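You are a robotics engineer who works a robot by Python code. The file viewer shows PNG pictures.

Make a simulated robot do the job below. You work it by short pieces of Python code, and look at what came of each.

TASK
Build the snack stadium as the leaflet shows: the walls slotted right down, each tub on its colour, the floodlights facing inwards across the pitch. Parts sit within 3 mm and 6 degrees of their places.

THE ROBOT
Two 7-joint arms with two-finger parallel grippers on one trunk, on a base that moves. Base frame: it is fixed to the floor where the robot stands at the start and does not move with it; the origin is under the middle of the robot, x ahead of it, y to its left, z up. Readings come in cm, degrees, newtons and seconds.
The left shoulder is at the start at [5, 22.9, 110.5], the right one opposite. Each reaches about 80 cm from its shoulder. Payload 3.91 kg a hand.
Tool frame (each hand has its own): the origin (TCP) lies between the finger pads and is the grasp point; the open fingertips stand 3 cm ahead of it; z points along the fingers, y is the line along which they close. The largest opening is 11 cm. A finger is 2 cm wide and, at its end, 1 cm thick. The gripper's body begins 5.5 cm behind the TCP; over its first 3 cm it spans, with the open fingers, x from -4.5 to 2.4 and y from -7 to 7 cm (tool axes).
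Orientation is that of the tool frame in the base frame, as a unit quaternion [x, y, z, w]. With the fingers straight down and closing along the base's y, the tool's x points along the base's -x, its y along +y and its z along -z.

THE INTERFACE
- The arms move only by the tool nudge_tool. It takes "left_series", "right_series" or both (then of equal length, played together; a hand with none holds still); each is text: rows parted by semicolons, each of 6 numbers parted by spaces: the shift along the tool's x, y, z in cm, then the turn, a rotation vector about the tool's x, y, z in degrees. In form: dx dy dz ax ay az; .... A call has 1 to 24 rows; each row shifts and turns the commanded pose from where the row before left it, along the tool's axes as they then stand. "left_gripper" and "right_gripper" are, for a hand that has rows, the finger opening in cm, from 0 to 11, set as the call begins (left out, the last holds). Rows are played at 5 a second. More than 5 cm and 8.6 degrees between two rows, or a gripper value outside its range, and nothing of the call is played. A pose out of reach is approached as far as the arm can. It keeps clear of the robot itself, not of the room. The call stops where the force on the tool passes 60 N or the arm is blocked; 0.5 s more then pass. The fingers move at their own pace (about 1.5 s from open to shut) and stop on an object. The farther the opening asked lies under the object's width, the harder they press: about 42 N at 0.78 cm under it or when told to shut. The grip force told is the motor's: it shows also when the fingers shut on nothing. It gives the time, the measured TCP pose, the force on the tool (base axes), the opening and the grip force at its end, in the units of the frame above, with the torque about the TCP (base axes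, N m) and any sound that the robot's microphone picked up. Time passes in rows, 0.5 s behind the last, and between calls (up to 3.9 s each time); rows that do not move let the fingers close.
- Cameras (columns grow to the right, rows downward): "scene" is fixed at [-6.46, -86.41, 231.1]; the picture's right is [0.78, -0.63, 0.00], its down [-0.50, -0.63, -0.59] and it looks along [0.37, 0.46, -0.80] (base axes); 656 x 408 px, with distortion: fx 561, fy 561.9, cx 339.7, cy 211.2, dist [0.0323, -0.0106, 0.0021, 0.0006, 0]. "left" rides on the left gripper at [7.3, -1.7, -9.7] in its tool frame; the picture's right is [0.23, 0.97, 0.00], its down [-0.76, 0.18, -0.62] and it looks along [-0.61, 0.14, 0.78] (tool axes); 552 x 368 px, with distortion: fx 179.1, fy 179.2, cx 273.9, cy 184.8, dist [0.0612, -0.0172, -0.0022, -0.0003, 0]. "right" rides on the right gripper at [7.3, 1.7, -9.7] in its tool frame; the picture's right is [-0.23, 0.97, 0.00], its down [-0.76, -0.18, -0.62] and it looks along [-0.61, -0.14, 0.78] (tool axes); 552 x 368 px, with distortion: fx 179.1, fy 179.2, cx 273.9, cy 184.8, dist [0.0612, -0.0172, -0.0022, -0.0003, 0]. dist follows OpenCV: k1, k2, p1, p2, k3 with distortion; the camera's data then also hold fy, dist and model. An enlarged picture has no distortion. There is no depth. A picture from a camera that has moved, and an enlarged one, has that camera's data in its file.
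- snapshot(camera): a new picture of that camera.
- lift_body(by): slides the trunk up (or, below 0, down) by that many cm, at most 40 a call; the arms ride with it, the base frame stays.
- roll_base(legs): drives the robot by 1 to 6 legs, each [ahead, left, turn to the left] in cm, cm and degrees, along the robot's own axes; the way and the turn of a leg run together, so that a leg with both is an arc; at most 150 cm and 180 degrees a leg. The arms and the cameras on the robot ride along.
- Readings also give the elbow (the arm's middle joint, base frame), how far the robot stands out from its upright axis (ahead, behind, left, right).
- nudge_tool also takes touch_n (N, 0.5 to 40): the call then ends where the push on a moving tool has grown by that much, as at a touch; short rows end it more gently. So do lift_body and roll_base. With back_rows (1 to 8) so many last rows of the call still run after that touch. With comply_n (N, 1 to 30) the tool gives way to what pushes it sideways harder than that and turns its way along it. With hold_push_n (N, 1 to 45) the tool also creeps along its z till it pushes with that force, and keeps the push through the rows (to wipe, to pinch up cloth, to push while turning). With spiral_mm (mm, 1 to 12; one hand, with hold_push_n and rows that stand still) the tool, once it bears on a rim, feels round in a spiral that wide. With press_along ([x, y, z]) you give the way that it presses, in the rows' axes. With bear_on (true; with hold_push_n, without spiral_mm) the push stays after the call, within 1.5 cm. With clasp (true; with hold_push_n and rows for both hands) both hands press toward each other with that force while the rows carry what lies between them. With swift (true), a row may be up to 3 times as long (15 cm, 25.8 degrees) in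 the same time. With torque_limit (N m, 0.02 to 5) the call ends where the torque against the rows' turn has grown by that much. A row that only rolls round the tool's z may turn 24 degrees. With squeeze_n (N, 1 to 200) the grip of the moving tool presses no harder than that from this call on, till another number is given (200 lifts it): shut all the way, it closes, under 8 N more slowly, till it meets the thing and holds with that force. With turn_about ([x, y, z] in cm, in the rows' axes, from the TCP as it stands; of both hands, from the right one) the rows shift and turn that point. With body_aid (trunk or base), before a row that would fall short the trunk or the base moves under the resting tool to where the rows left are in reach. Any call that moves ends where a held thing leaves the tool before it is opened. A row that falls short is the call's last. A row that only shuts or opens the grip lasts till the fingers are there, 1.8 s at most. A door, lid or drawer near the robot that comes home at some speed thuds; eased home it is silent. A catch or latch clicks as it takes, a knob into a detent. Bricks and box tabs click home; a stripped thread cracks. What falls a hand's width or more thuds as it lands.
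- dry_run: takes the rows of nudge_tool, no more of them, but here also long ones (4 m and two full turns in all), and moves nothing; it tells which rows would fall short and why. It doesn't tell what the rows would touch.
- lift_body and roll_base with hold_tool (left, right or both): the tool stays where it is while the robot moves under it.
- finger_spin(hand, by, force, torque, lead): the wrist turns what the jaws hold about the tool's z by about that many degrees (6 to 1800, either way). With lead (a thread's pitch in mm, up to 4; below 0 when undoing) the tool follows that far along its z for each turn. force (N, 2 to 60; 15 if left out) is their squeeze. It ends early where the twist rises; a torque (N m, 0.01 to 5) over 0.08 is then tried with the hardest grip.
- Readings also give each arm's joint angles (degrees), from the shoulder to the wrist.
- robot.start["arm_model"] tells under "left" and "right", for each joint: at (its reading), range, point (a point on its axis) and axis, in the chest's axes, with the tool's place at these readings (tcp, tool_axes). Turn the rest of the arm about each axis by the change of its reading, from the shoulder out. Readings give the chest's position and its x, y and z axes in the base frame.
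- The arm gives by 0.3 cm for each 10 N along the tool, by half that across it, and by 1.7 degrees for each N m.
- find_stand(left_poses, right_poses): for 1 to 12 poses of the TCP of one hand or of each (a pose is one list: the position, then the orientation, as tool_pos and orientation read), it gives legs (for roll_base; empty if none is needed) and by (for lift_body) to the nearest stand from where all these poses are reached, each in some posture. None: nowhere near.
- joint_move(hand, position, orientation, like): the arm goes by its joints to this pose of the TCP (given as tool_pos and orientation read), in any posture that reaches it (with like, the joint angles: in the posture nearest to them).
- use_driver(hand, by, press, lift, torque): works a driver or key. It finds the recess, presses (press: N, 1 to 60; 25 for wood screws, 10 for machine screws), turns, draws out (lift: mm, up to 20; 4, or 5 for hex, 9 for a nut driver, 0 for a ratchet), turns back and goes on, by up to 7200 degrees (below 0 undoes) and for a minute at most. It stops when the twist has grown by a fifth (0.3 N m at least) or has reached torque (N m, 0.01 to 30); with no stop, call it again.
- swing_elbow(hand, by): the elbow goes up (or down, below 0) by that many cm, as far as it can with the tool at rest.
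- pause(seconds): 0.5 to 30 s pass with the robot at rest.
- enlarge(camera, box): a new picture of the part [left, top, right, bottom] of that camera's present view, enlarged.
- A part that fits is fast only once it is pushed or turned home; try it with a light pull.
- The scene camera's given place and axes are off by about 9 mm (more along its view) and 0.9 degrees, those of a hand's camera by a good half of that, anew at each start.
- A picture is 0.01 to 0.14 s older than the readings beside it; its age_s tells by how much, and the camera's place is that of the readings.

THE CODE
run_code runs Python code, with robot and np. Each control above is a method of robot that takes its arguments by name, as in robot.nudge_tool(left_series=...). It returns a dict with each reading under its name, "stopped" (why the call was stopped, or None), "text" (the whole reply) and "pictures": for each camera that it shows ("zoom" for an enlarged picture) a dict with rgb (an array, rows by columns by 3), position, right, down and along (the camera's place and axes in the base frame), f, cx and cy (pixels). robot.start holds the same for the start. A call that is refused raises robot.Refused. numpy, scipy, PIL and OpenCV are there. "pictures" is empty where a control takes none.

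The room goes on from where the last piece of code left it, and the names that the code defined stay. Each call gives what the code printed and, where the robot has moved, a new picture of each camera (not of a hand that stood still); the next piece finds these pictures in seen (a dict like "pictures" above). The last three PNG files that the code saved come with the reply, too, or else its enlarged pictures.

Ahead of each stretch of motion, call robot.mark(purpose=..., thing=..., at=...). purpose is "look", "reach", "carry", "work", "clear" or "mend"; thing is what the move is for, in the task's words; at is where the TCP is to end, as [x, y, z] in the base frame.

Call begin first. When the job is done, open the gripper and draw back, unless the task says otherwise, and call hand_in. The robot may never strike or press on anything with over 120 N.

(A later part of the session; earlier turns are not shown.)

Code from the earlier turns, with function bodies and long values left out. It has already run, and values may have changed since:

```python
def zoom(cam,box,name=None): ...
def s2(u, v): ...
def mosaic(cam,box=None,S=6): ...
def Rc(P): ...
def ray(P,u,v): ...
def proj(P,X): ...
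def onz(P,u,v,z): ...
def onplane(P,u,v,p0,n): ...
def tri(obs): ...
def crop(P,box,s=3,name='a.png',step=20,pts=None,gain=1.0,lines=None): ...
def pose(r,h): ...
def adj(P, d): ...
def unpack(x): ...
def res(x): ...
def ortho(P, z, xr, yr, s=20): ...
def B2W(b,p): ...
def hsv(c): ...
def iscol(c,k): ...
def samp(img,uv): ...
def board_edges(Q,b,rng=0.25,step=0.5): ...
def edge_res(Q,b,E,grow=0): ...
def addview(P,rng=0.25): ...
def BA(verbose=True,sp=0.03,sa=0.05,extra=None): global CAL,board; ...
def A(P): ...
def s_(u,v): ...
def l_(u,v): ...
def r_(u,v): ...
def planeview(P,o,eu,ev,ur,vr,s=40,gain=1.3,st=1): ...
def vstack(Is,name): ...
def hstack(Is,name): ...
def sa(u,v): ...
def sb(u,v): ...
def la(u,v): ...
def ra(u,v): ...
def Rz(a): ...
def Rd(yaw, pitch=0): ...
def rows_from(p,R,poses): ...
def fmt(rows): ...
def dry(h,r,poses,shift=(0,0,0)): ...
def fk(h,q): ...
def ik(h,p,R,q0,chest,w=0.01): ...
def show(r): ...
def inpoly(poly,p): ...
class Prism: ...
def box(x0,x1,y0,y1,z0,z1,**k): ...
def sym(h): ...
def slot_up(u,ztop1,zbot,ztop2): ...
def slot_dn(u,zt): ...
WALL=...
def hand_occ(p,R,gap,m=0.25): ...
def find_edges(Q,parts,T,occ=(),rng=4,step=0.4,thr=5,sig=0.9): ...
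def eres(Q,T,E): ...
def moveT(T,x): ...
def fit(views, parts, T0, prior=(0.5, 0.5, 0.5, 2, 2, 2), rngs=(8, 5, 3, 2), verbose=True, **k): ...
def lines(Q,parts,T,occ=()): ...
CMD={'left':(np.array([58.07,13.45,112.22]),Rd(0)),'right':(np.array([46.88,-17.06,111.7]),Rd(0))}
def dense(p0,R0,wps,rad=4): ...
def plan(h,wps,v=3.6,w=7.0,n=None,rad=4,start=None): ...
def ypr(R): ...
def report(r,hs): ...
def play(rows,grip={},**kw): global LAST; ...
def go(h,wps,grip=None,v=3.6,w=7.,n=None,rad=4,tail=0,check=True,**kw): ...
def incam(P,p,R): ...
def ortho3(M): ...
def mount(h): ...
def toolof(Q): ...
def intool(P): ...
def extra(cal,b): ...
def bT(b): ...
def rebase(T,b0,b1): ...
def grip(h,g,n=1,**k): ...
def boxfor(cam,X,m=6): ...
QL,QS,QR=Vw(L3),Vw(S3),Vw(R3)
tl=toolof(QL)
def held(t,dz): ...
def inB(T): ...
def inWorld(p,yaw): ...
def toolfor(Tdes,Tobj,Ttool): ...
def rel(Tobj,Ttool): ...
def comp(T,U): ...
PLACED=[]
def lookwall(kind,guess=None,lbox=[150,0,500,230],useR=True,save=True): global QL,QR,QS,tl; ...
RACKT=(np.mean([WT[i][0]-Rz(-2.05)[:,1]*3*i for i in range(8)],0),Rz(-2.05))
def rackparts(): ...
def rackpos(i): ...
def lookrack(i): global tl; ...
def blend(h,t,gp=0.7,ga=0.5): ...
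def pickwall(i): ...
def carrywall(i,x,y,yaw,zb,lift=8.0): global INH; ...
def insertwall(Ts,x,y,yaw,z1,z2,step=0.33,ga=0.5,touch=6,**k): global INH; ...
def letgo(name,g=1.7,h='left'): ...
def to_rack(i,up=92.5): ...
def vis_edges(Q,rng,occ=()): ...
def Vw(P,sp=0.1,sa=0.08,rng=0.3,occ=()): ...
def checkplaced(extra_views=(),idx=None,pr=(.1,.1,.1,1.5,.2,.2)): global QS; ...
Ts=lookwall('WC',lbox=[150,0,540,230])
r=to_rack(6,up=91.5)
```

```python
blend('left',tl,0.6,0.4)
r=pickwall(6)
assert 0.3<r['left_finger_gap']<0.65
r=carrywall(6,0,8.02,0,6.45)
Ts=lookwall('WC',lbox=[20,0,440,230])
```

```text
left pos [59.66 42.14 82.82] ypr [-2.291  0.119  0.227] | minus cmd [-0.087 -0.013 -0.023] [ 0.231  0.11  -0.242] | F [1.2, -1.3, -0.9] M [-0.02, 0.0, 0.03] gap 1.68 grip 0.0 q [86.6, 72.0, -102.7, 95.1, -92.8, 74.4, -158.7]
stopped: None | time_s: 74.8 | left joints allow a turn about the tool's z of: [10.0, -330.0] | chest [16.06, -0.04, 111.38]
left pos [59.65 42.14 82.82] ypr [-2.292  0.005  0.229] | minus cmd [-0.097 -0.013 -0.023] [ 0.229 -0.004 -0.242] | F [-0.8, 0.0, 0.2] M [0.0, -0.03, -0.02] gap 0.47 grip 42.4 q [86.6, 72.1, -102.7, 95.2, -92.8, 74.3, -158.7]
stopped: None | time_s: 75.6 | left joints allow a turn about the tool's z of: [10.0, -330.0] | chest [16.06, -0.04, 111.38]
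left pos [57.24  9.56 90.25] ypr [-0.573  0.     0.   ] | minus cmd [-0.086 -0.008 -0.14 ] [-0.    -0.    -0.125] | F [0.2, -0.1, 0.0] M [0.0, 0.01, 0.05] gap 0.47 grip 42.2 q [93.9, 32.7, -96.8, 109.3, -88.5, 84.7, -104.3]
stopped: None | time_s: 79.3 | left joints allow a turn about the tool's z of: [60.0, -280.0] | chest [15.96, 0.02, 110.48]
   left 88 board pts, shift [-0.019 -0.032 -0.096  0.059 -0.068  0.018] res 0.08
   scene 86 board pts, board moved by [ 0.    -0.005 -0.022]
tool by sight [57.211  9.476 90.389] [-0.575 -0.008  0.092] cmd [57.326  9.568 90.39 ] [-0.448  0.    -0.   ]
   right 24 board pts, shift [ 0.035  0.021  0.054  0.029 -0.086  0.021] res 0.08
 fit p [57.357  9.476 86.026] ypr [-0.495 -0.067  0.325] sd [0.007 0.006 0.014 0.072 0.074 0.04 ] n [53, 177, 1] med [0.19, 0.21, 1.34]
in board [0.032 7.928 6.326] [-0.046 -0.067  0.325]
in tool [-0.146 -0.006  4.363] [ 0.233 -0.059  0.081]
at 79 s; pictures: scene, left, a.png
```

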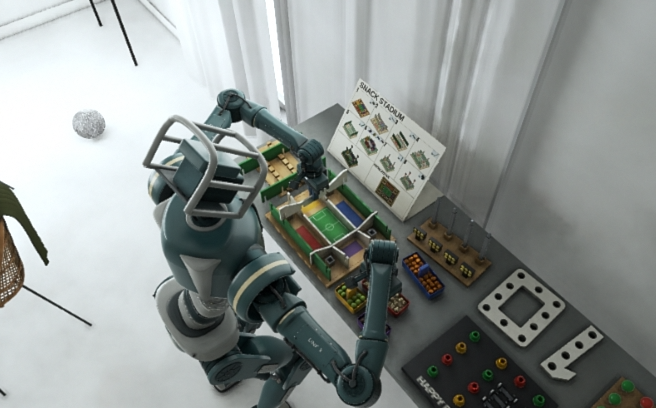

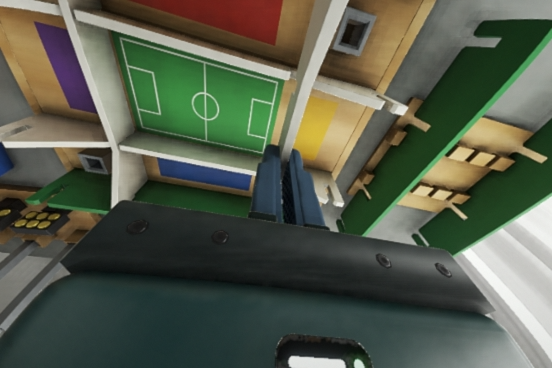

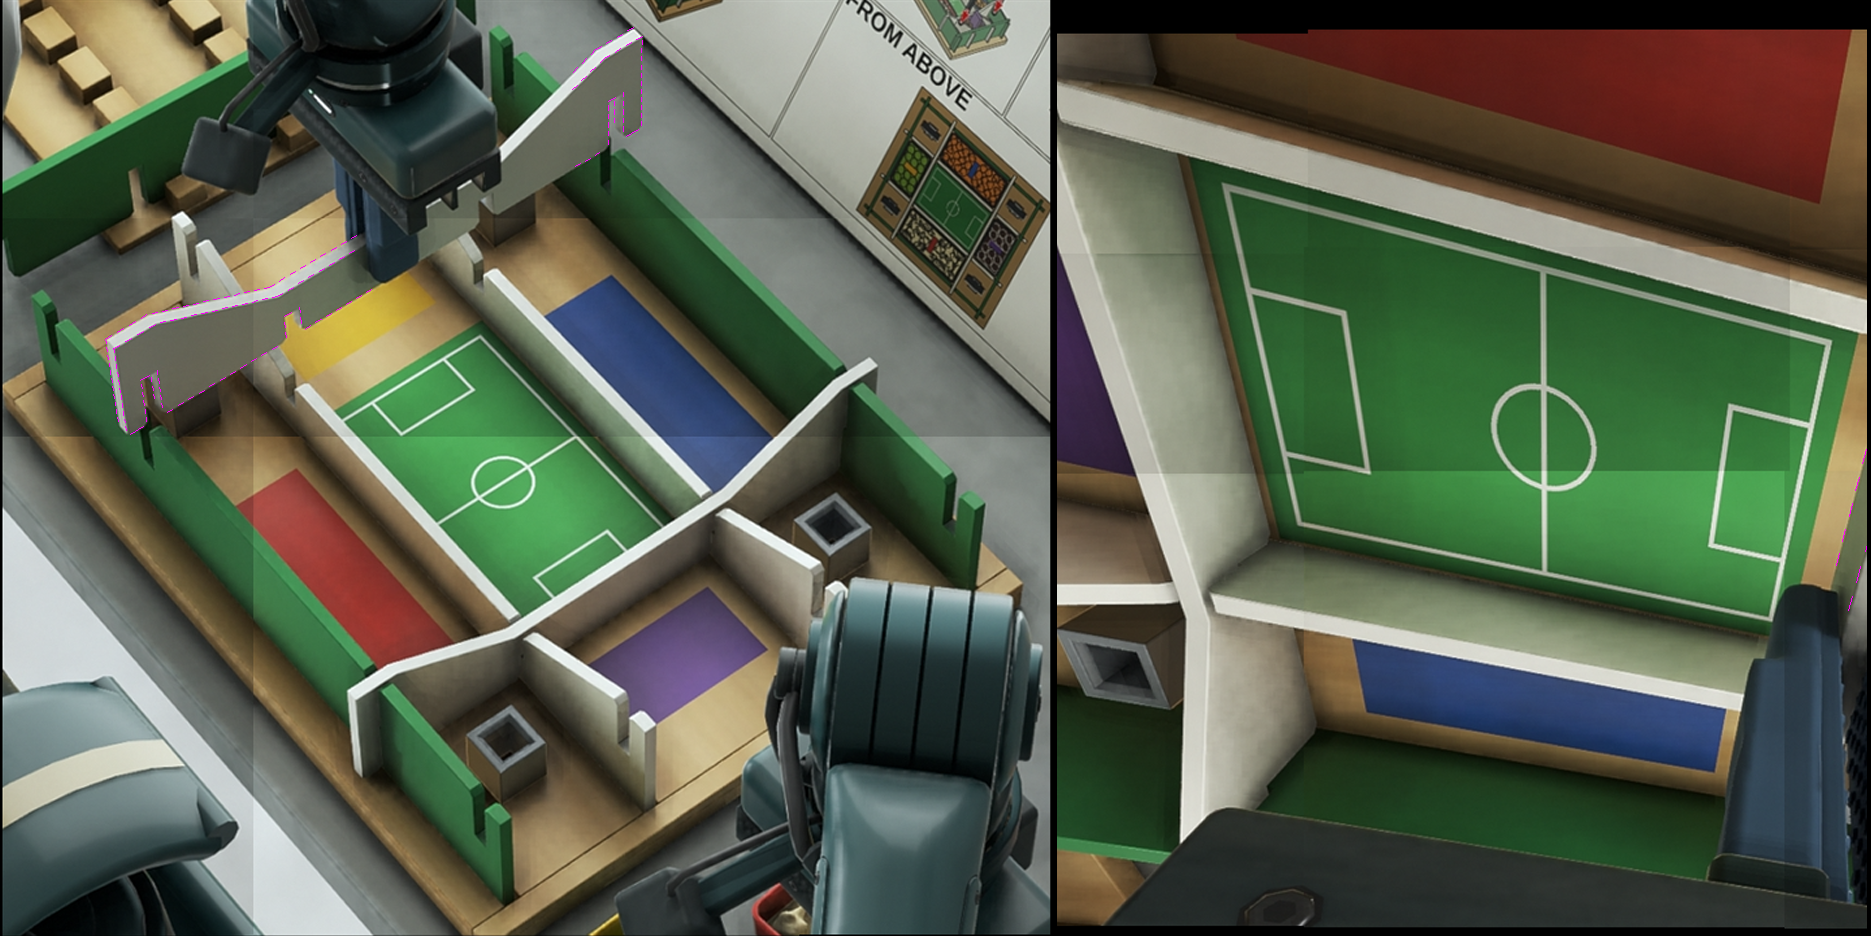

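```python
r=insertwall(Ts,0,8.01,-0.05,6.05,-0.2,step=0.48,touch=7)
Ts=lookwall('WC',lbox=[20,0,440,230],useR=False)
```

```text
left pos [57.22  9.75 83.97] ypr [-0.573  0.     0.   ] | minus cmd [0.039 0.176 0.107] [ 0.113 -0.012  0.004] | F [1.5, 0.7, 3.6] M [-0.01, 0.38, -0.05] gap 0.47 grip 42.5 q [87.3, 32.1, -100.9, 107.8, -96.0, 79.2, -104.2]
stopped: None | time_s: 82.6 | left joints allow a turn about the tool's z of: [60.0, -280.0] | chest [15.94, 0.02, 110.49]
   left 26 board pts, shift [-0.058 -0.102  0.045  0.01  -0.021  0.004] res 0.04
   scene 59 board pts, board moved by [-0.001 -0.002 -0.024]
tool by sight [57.104  9.613 84.013] [-0.606 -0.141  0.11 ] cmd [57.181  9.574 83.863] [-0.577  0.011 -0.113]
 fit p [57.269  9.601 79.602] ypr [-0.519  0.06  -0.188] sd [0.011 0.014 0.021 0.216 0.113 0.062] n [38, 110] med [0.59, 0.13]
in board [-0.058  8.052 -0.098] [-0.07   0.06  -0.188]
in tool [-0.154 -0.018  4.412] [-0.298  0.201  0.087]
at 83 s; pictures: scene, left, a.png
```

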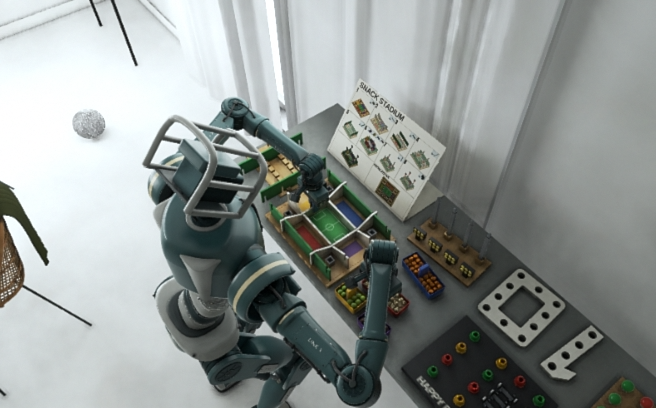

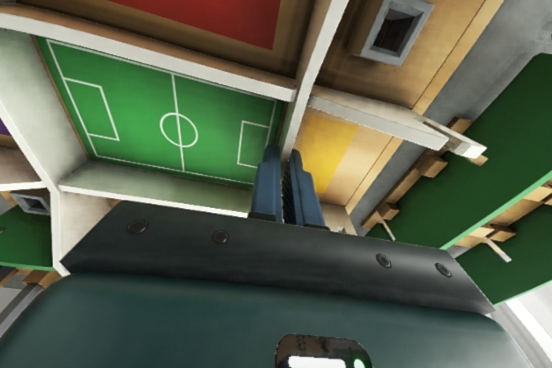

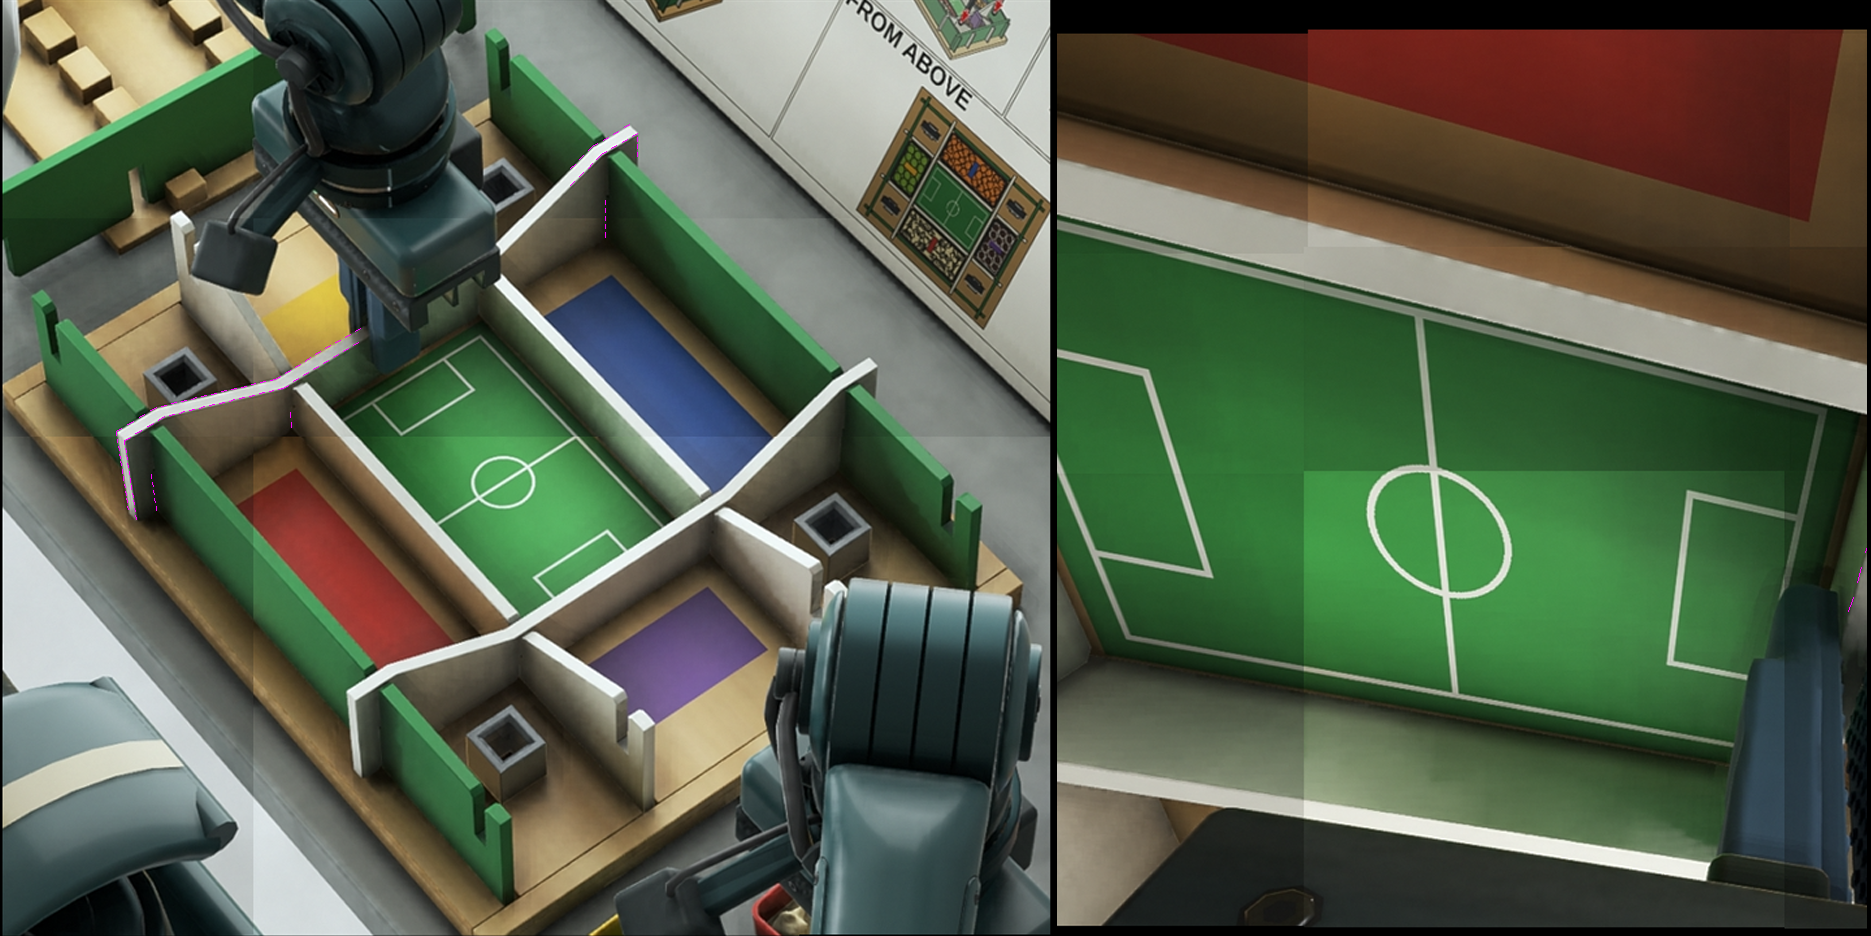

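```python
PLACED.append((WALL['WC'],Ts))
r=letgo('white cross wall')
r=to_rack(0,up=91)
def lookrack(i,bx=[20,0,500,230]):
    global tl
    Q=A(mosaic('left',bx,S=3)); t=toolof(Q)
    T=fit([(Q,hand_occ(*t,1.7)+PLACED)],rackparts(),RACKT,prior=(.12,.12,.12,.1,.1,.1),rngs=(9,6,3,2))
    tl=toolfor(RACKT,T,t); print('tool by sight',tl[0],ypr(tl[1]),'cmd',CMD['left'][0],'wall in tool',tl[1].T@(rackpos(i)-tl[0]))
    crop(Q,[0,0,1440,690],1.0,'a.png',step=0,lines=lines(Q,rackparts(),T,hand_occ(*t,1.7)))
    return Q
Q=lookrack(0)
checkplaced()
```

```text
left pos [57.21  9.74 83.97] ypr [-0.573  0.001  0.115] | minus cmd [0.029 0.166 0.107] [ 0.227 -0.013  0.004] | F [0.8, 0.5, -0.4] M [-0.02, 0.01, 0.0] gap 1.66 grip 0.0 q [87.3, 32.1, -100.9, 107.8, -96.0, 79.2, -104.1]
stopped: None | time_s: 83.7 | left joints allow a turn about the tool's z of: [60.0, -280.0] | chest [15.96, 0.02, 110.48]
left pos [59.08 24.13 89.46] ypr [-1.948  0.     0.   ] | minus cmd [-0.023 -0.034 -0.04 ] [ 0.    -0.     0.102] | F [0.9, 0.4, 0.2] M [0.0, -0.02, 0.01] gap 1.66 grip 0.0 q [92.4, 55.8, -96.9, 110.5, -90.5, 85.0, -127.3]
stopped: None | time_s: 86.0 | left joints allow a turn about the tool's z of: [40.0, -300.0] | chest [16.19, -0.1, 110.55]
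 fit p [59.135 24.138 78.611] ypr [-2.045  0.042  0.228] sd [0.012 0.007 0.015 0.051 0.055 0.033] n [241] med [0.39]
tool by sight [59.03  24.3   89.568] [-1.908 -0.065 -0.143] cmd [59.103 24.164 89.5  ] wall in tool [-0.065 -0.106 10.925]
   scene 57 board pts, board moved by [ 0.001 -0.002 -0.001]
1 [ 4.981 -0.01  -0.667] [89.905  0.029 -0.029]
2 [-5.016  0.038 -0.689] [89.896  0.011 -0.138]
3 [12.014  0.037 -0.713] [90.062  0.217 -1.377]
4 [-12.023   0.11   -0.729] [89.968  0.119  0.074]
5 [ 0.009 -7.984 -0.095] [-0.064  0.025  0.006]
6 [-0.052  8.072 -0.101] [-0.106  0.007 -0.098]
at 86 s; pictures: scene, left, a.png, b.png
```

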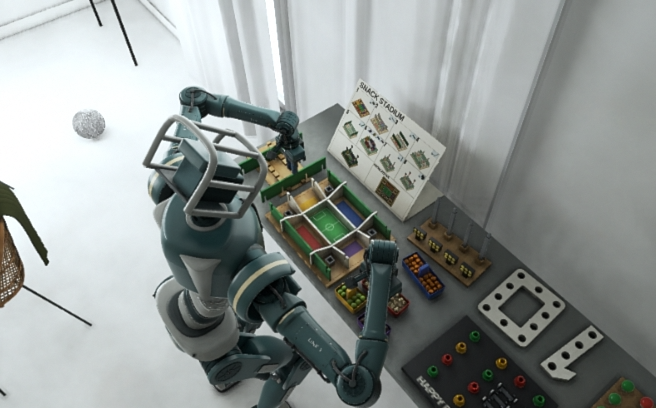

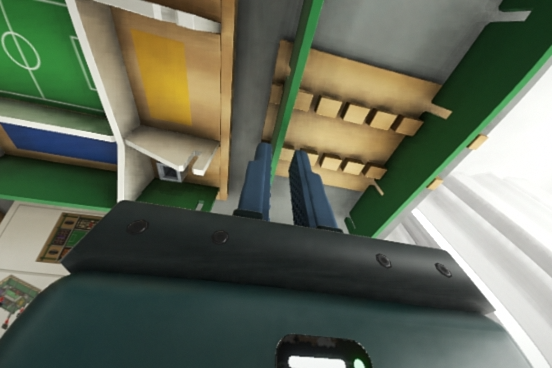

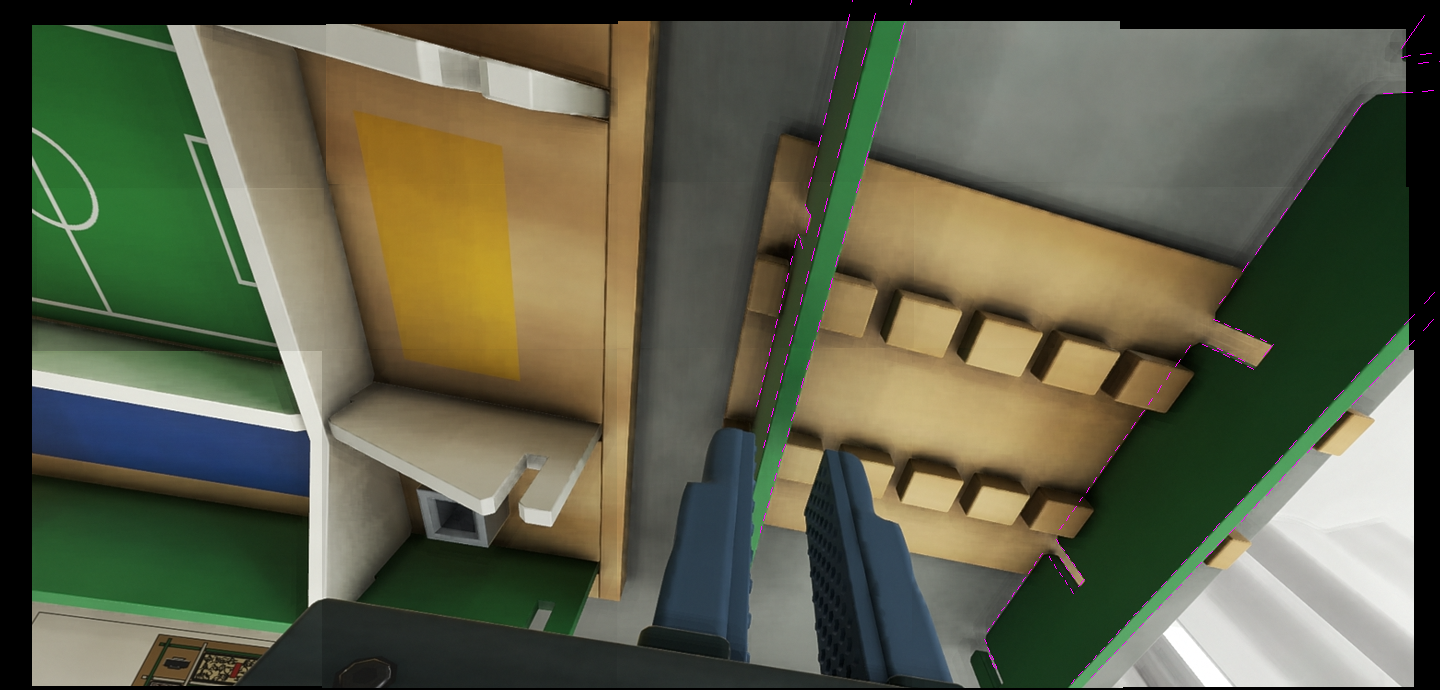

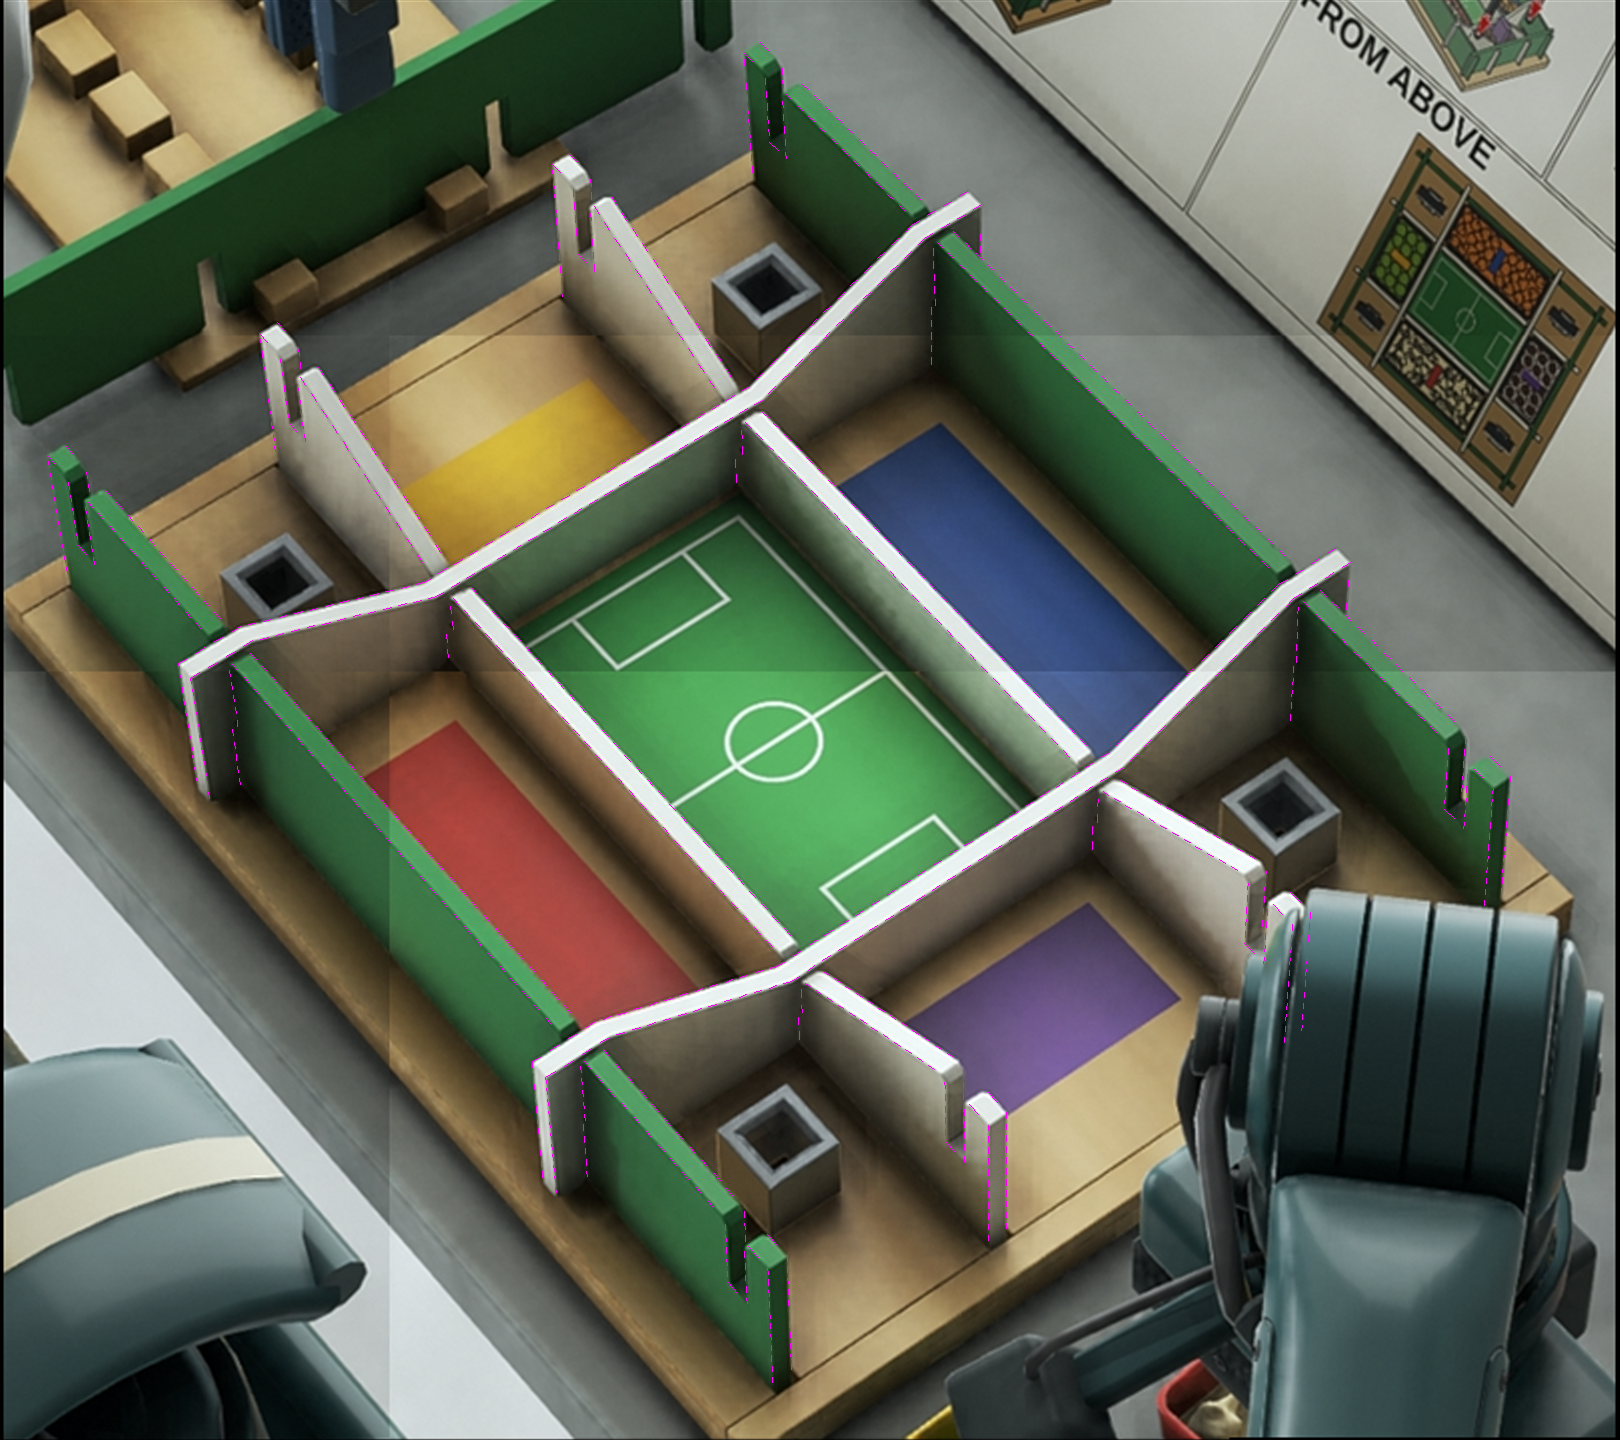

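```python
blend('left',tl,0.6,0.4)
r=pickwall(0)
assert 0.3<r['left_finger_gap']<0.65
r=carrywall(0,0,-14.96,0,6.5,lift=7.5)
Ts=lookwall('GC',lbox=[150,0,540,230])
```

```text
left pos [59.22 24.18 84.95] ypr [-1.948  0.002  0.115] | minus cmd [ 0.117  0.016 -0.093] [ 0.115 -0.002  0.102] | F [0.2, 0.0, -0.5] M [0.0, 0.02, 0.0] gap 1.66 grip 0.1 q [87.3, 54.8, -99.0, 109.0, -95.3, 80.1, -127.1]
stopped: None | time_s: 87.5 | left joints allow a turn about the tool's z of: [40.0, -300.0] | chest [16.19, -0.1, 110.54]
left pos [59.21 24.18 84.94] ypr [-1.948  0.002  0.115] | minus cmd [ 0.107  0.016 -0.103] [ 0.115 -0.002  0.102] | F [-0.9, 0.1, 0.6] M [0.02, -0.05, -0.01] gap 0.49 grip 42.0 q [87.3, 54.8, -99.0, 109.0, -95.3, 80.1, -127.1]
stopped: None | time_s: 88.0 | left joints allow a turn about the tool's z of: [40.0, -300.0] | chest [16.19, -0.1, 110.54]
left pos [ 57.28 -13.42  92.28] ypr [-0.344  0.344 -0.001] | minus cmd [ 0.134 -0.009 -0.36 ] [0.001 0.344 0.105] | F [0.1, -0.2, -0.6] M [0.03, -0.01, 0.02] gap 0.49 grip 42.1 q [95.1, -9.2, -94.3, 73.3, -83.4, 86.7, -98.2]
stopped: None | time_s: 92.1 | left joints allow a turn about the tool's z of: [70.0, -280.0] | chest [16.1, -0.02, 110.38]
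   left 71 board pts, shift [ 0.043  0.063  0.003  0.042 -0.088 -0.037] res 0.1
   scene 36 board pts, board moved by [ 0.013 -0.005  0.005]
tool by sight [ 57.235 -13.428  92.464] [-0.292  0.324 -0.028] cmd [ 57.146 -13.411  92.64 ] [-0.448  0.    -0.   ]
  few board edges 6
 fit p [ 57.122 -13.446  86.223] ypr [-0.263  0.159  0.297] sd [0.004 0.004 0.006 0.037 0.047 0.033] n [65, 135, 138] med [0.18, 0.74, 0.34]
in board [ -0.023 -14.995   6.523] [0.185 0.159 0.297]
in tool [ 0.077 -0.015  6.241] [ 0.325 -0.165  0.029]
at 92 s; pictures: scene, left, a.png
```

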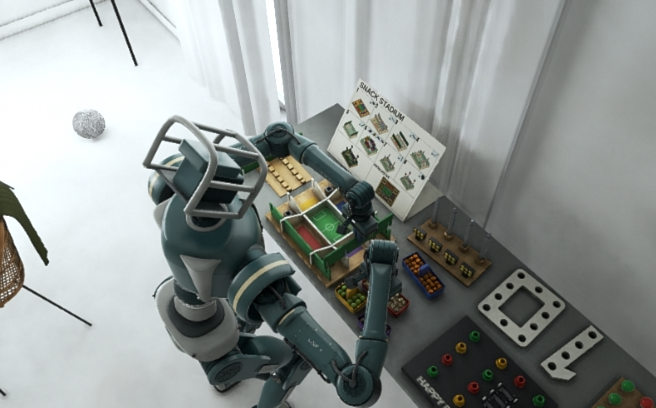

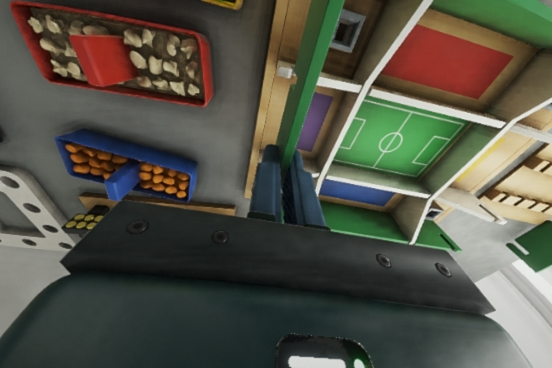

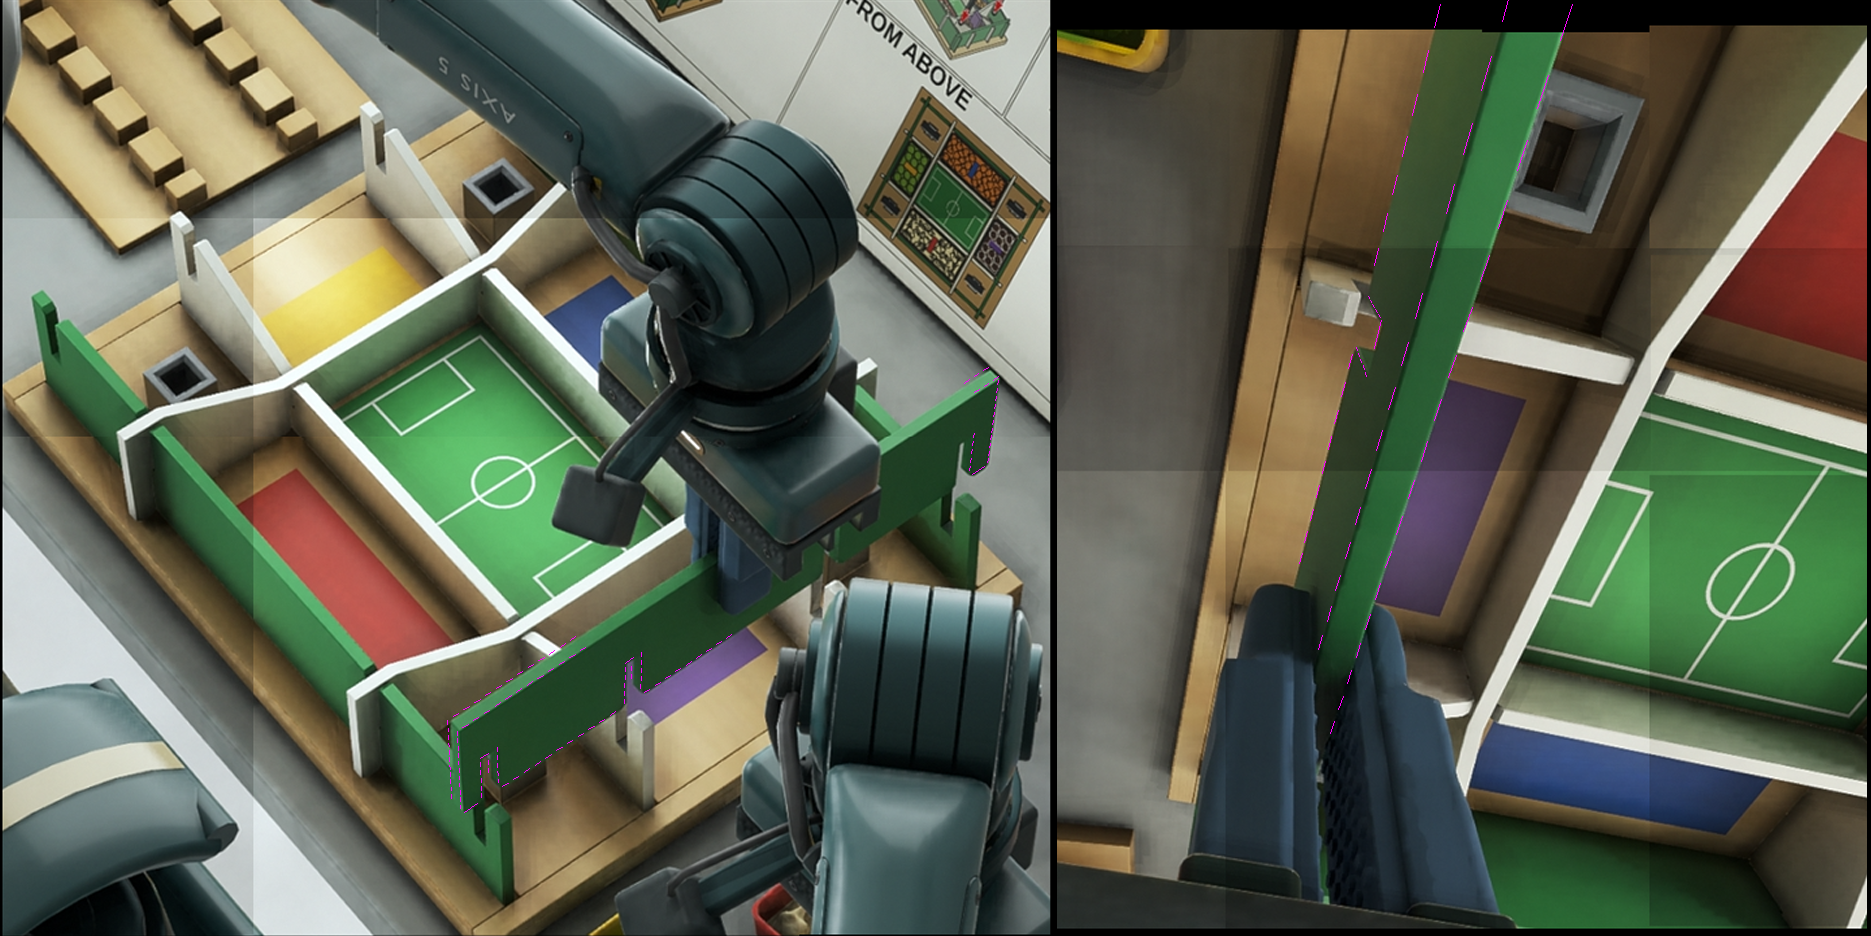

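```python
LT=mosaic('left',[0,0,260,240],S=4); QLT=adj(A(LT),QL['dd'])
oc0=hand_occ(*tl,0.5,.15)+PLACED; oc=oc0+[(box(4,10,-4.5,2,-14,-7),tl),(box(-5,5,-5,5,-30,-12),tl)]
Ts=fit([(QL,oc0),(QS,oc)],WALL['GC'],Ts,prior=(.3,.1,.3,1,1,1)); print(inB(Ts))
e=inB(Ts); assert abs(e[0][0])<.25 and abs(e[0][1]+15)<.25
r=insertwall(Ts,-0.02,-14.96,-0.08,6.15,-0.2,step=0.48,touch=7)
Ts=lookwall('GC',lbox=[150,0,540,230],useR=False)
```

```text
fit p [ 57.171 -13.431  86.094] ypr [-0.204  0.49   0.171] sd [0.008 0.006 0.022 0.044 0.122 0.04 ] n [67, 134] med [0.19, 0.27]
(array([  0.025, -14.979,   6.395]), array([0.244, 0.49 , 0.171]))
left pos [ 57.14 -13.43  85.85] ypr [-0.688  0.001  0.115] | minus cmd [-0.009 -0.028 -0.019] [ 0.195  0.044 -0.192] | F [1.2, -0.8, 2.1] M [0.04, 0.26, -0.04] gap 0.49 grip 42.1 q [89.1, -9.8, -99.4, 72.8, -88.2, 81.0, -98.1]
stopped: None | time_s: 95.5 | left joints allow a turn about the tool's z of: [70.0, -270.0] | chest [16.08, -0.02, 110.39]
   left 21 board pts, shift [-0.031 -0.024  0.07   0.058 -0.034  0.043] res 0.06
   scene 18 board pts, board moved by [0.021 0.001 0.022]
tool by sight [ 57.16  -13.425  86.025] [-0.534 -0.017  0.05 ] cmd [ 57.149 -13.402  85.869] [-0.496 -0.046 -0.08 ]
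 fit p [ 57.063 -13.503  79.661] ypr [-0.39   0.29  -0.582] sd [0.01  0.008 0.029 0.07  0.123 0.041] n [49, 89] med [0.22, 0.25]
in board [ -0.083 -15.052  -0.039] [ 0.058  0.29  -0.582]
in tool [ 0.098 -0.084  6.364] [-0.632  0.306  0.145]
at 95 s; pictures: scene, left, a.png
```

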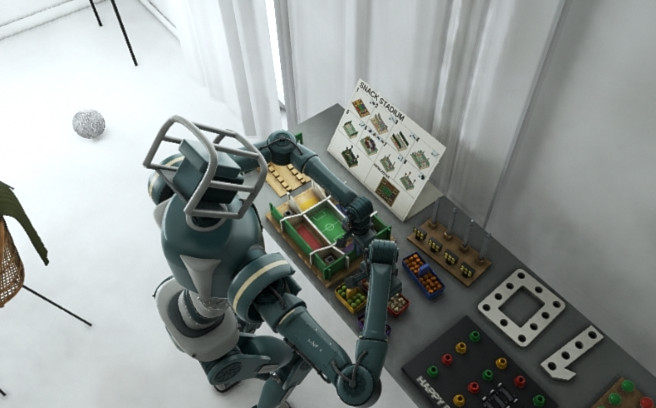

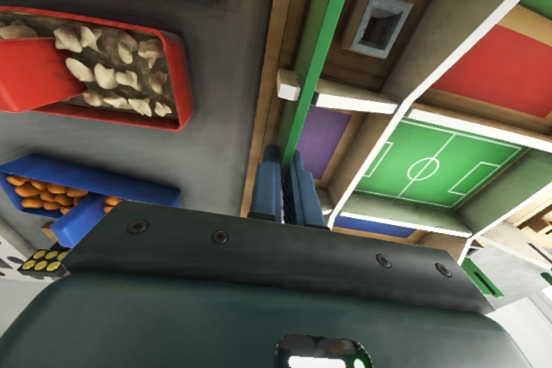

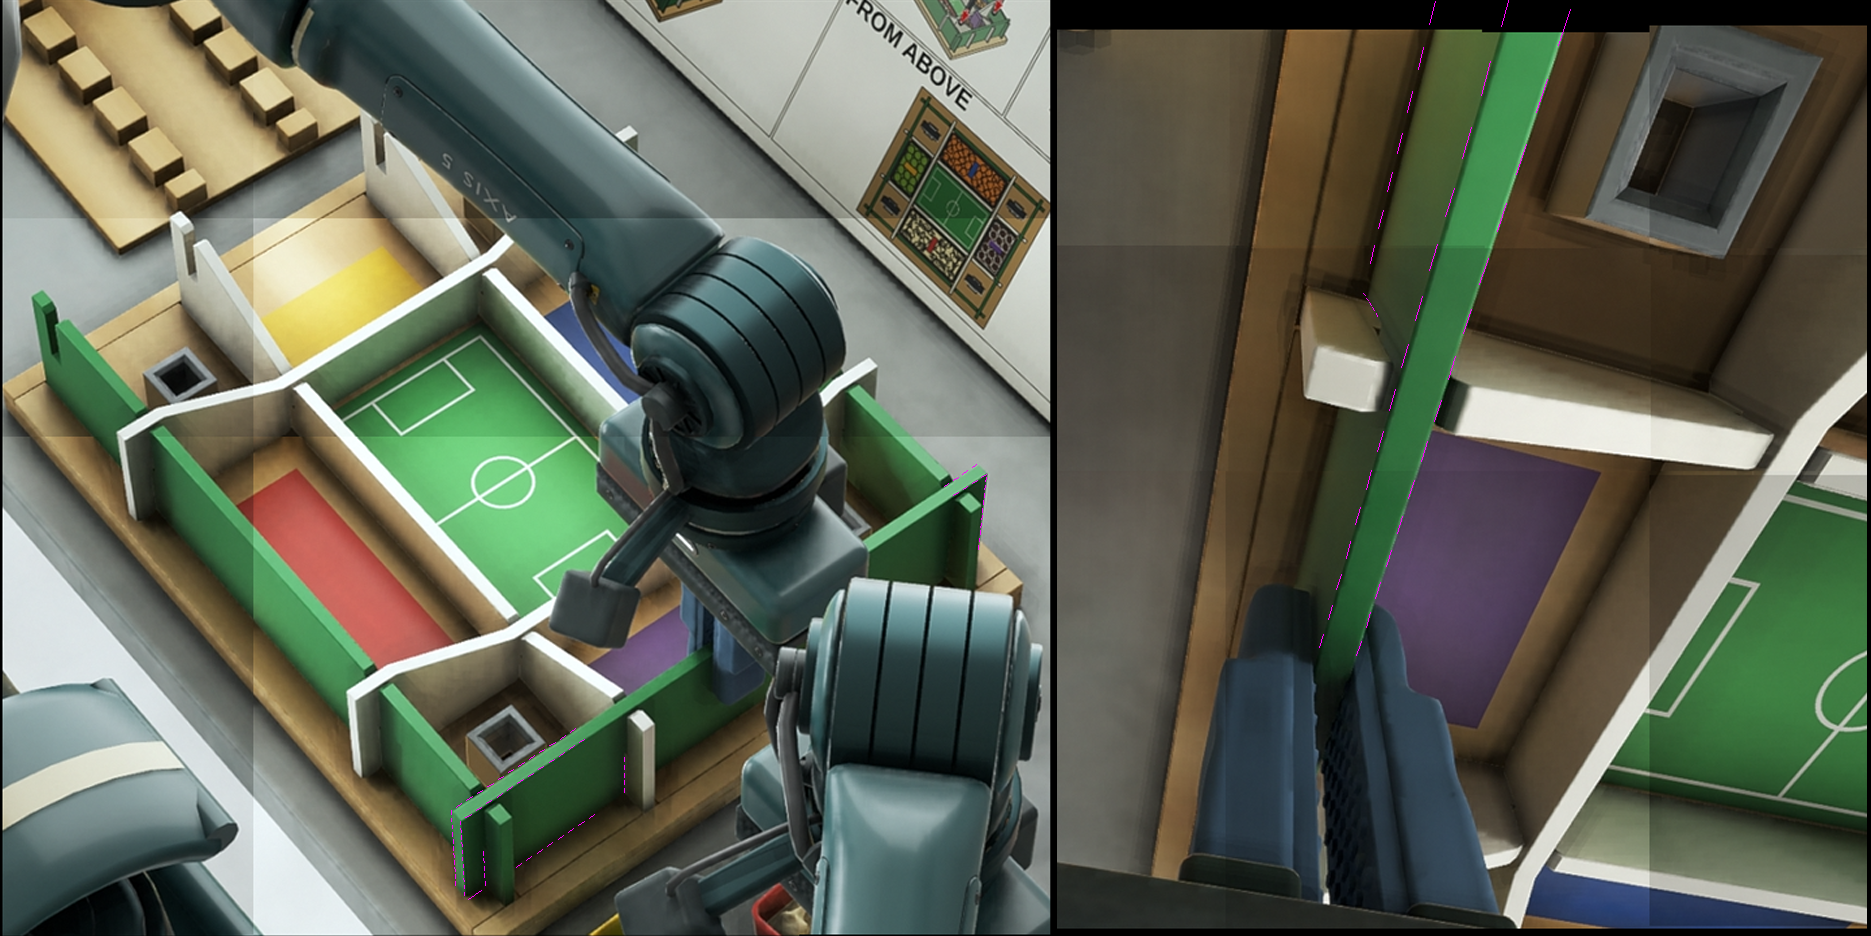

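```python
PLACED.append((WALL['GC'],inWorld([-0.05,-15,-0.05],0)))
r=letgo('green cross wall')
r=to_rack(5,up=91)
Q=lookrack(5)
p,R=pose(r,'left'); print(p-CMD['left'][0])
```

```text
left pos [ 57.13 -13.43  85.84] ypr [-0.687  0.115  0.114] | minus cmd [-0.019 -0.028 -0.029] [ 0.196  0.159 -0.192] | F [-0.9, -0.1, 0.0] M [0.04, -0.02, -0.04] gap 1.74 grip 0.0 q [89.1, -9.8, -99.4, 72.8, -88.1, 81.0, -98.1]
stopped: None | time_s: 96.4 | left joints allow a turn about the tool's z of: [70.0, -270.0] | chest [16.09, -0.02, 110.38]
left pos [59.81 39.2  89.72] ypr [-2.178 -0.339  0.236] | minus cmd [0.171 0.045 0.22 ] [ 0.223 -0.348 -0.127] | F [-0.1, 0.4, 0.4] M [0.04, 0.03, -0.02] gap 1.74 grip 0.1 q [96.5, 72.0, -101.0, 101.0, -89.2, 84.7, -153.4]
stopped: None | time_s: 100.6 | left joints allow a turn about the tool's z of: [10.0, -320.0] | chest [16.09, -0.02, 110.41]
 fit p [59.292 24.302 77.683] ypr [-2.055  0.007 -0.63 ] sd [0.019 0.013 0.119 0.092 0.099 0.037] n [102] med [0.14]
tool by sight [59.627 38.937 90.864] [-2.146 -0.439  0.783] cmd [59.639 39.155 89.5  ] wall in tool [ 0.09   0.051 12.222]
[0.171 0.045 0.22 ]
at 101 s; pictures: scene, left, a.png
```

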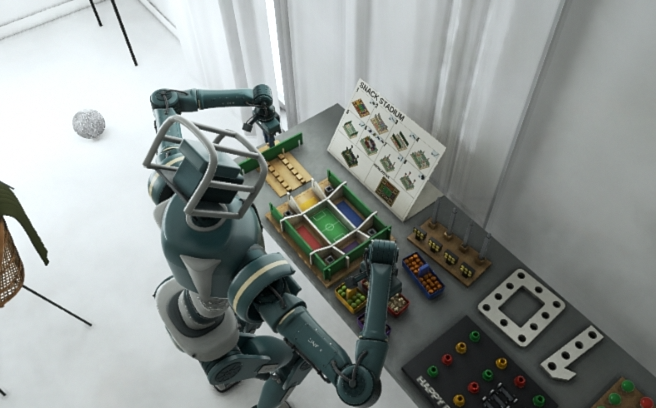

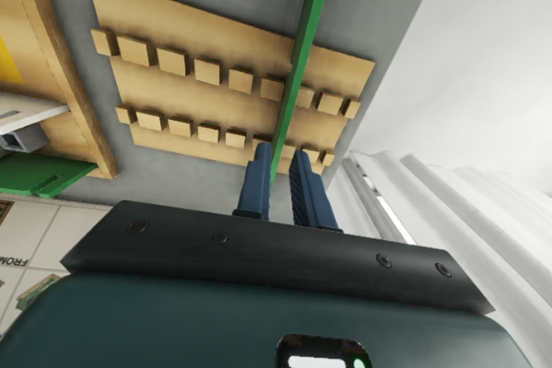

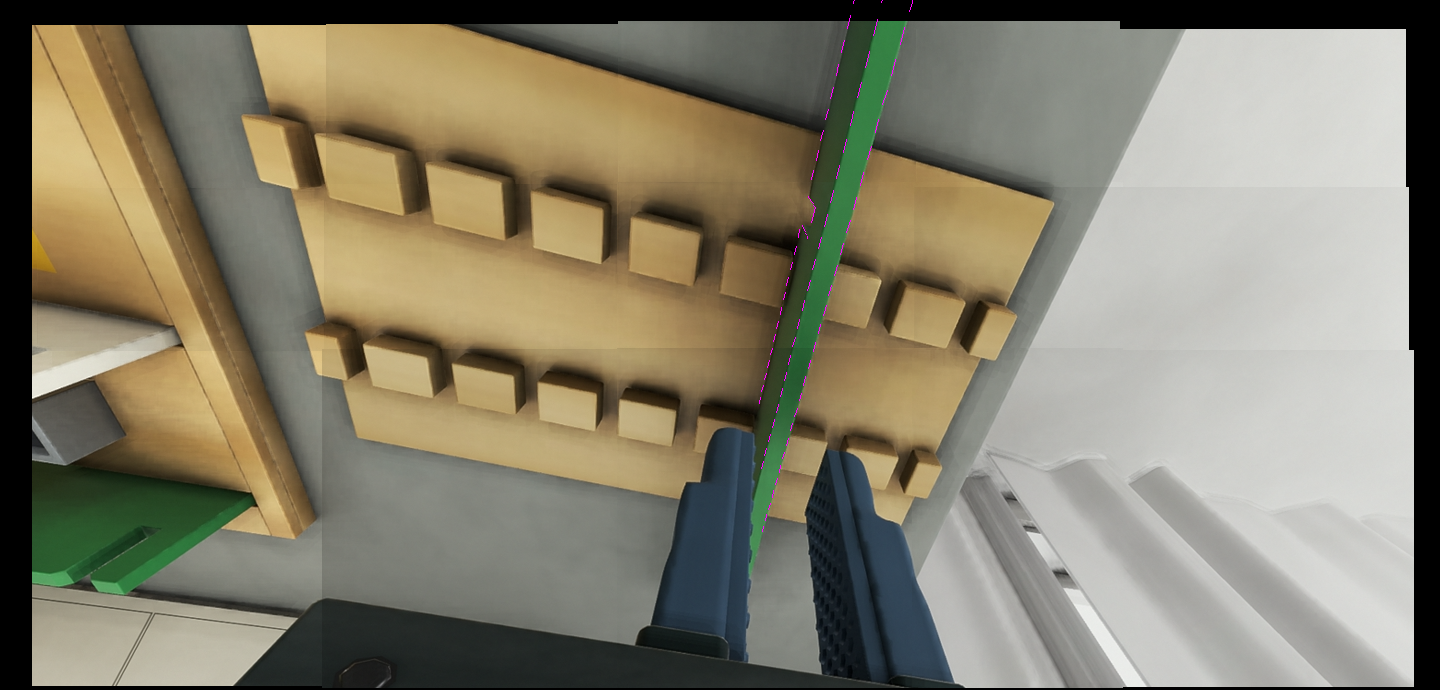

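```python
t=toolof(Q); t=((t[0]+p)/2,t[1]); print(t[0]); blend('left',t,0.6,0.3)
r=pickwall(5)
assert 0.3<r['left_finger_gap']<0.65
r=carrywall(5,0,15.04,0,6.5,lift=7.5)
Ts=lookwall('GC',lbox=[0,0,420,230],useR=False)
```

```text
[59.817 39.204 89.73 ]
left pos [59.72 39.13 85.14] ypr [-2.063 -0.456  0.123] | minus cmd [ 0.081 -0.025  0.097] [ 0.106 -0.46  -0.012] | F [-0.2, 0.8, 0.6] M [0.04, -0.01, 0.01] gap 1.74 grip 0.1 q [91.1, 71.3, -102.7, 100.2, -92.0, 78.2, -153.0]
stopped: None | time_s: 101.9 | left joints allow a turn about the tool's z of: [20.0, -320.0] | chest [16.08, -0.02, 110.41]
left pos [59.74 39.12 85.12] ypr [-2.062  0.123  0.456] | minus cmd [ 0.101 -0.035  0.077] [ 0.46   0.106 -0.012] | F [0.1, -0.1, 0.7] M [-0.04, -0.02, -0.02] gap 0.51 grip 42.1 q [91.1, 70.9, -102.8, 99.9, -92.1, 78.7, -152.9]
stopped: None | time_s: 102.6 | left joints allow a turn about the tool's z of: [20.0, -320.0] | chest [16.09, -0.02, 110.41]
left pos [57.31 16.56 92.64] ypr [-0.573  0.001  0.229] | minus cmd [-0.071 -0.028  0.   ] [ 0.229 -0.001 -0.125] | F [-0.2, 0.0, 0.1] M [0.01, 0.04, -0.01] gap 0.51 grip 41.8 q [98.0, 45.1, -97.0, 113.5, -85.5, 86.7, -112.6]
stopped: None | time_s: 105.8 | left joints allow a turn about the tool's z of: [60.0, -280.0] | chest [15.93, -0.04, 110.1]
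   left 46 board pts, shift [ 0.098 -0.047 -0.012  0.063 -0.023 -0.062] res 0.08
   scene 45 board pts, board moved by [-0.     0.002 -0.025]
tool by sight [57.286 16.504 92.712] [-0.517 -0.141  0.143] cmd [57.381 16.588 92.64 ] [-0.448  0.    -0.   ]
 fit p [57.305 16.509 86.189] ypr [-0.487 -0.246  0.468] sd [0.007 0.006 0.013 0.05  0.093 0.046] n [69, 180] med [0.34, 0.2]
in board [-0.075 14.96   6.489] [-0.039 -0.246  0.468]
in tool [-0.003 -0.011  6.523] [ 0.325 -0.105  0.031]
at 106 s; pictures: scene, left, a.png
```

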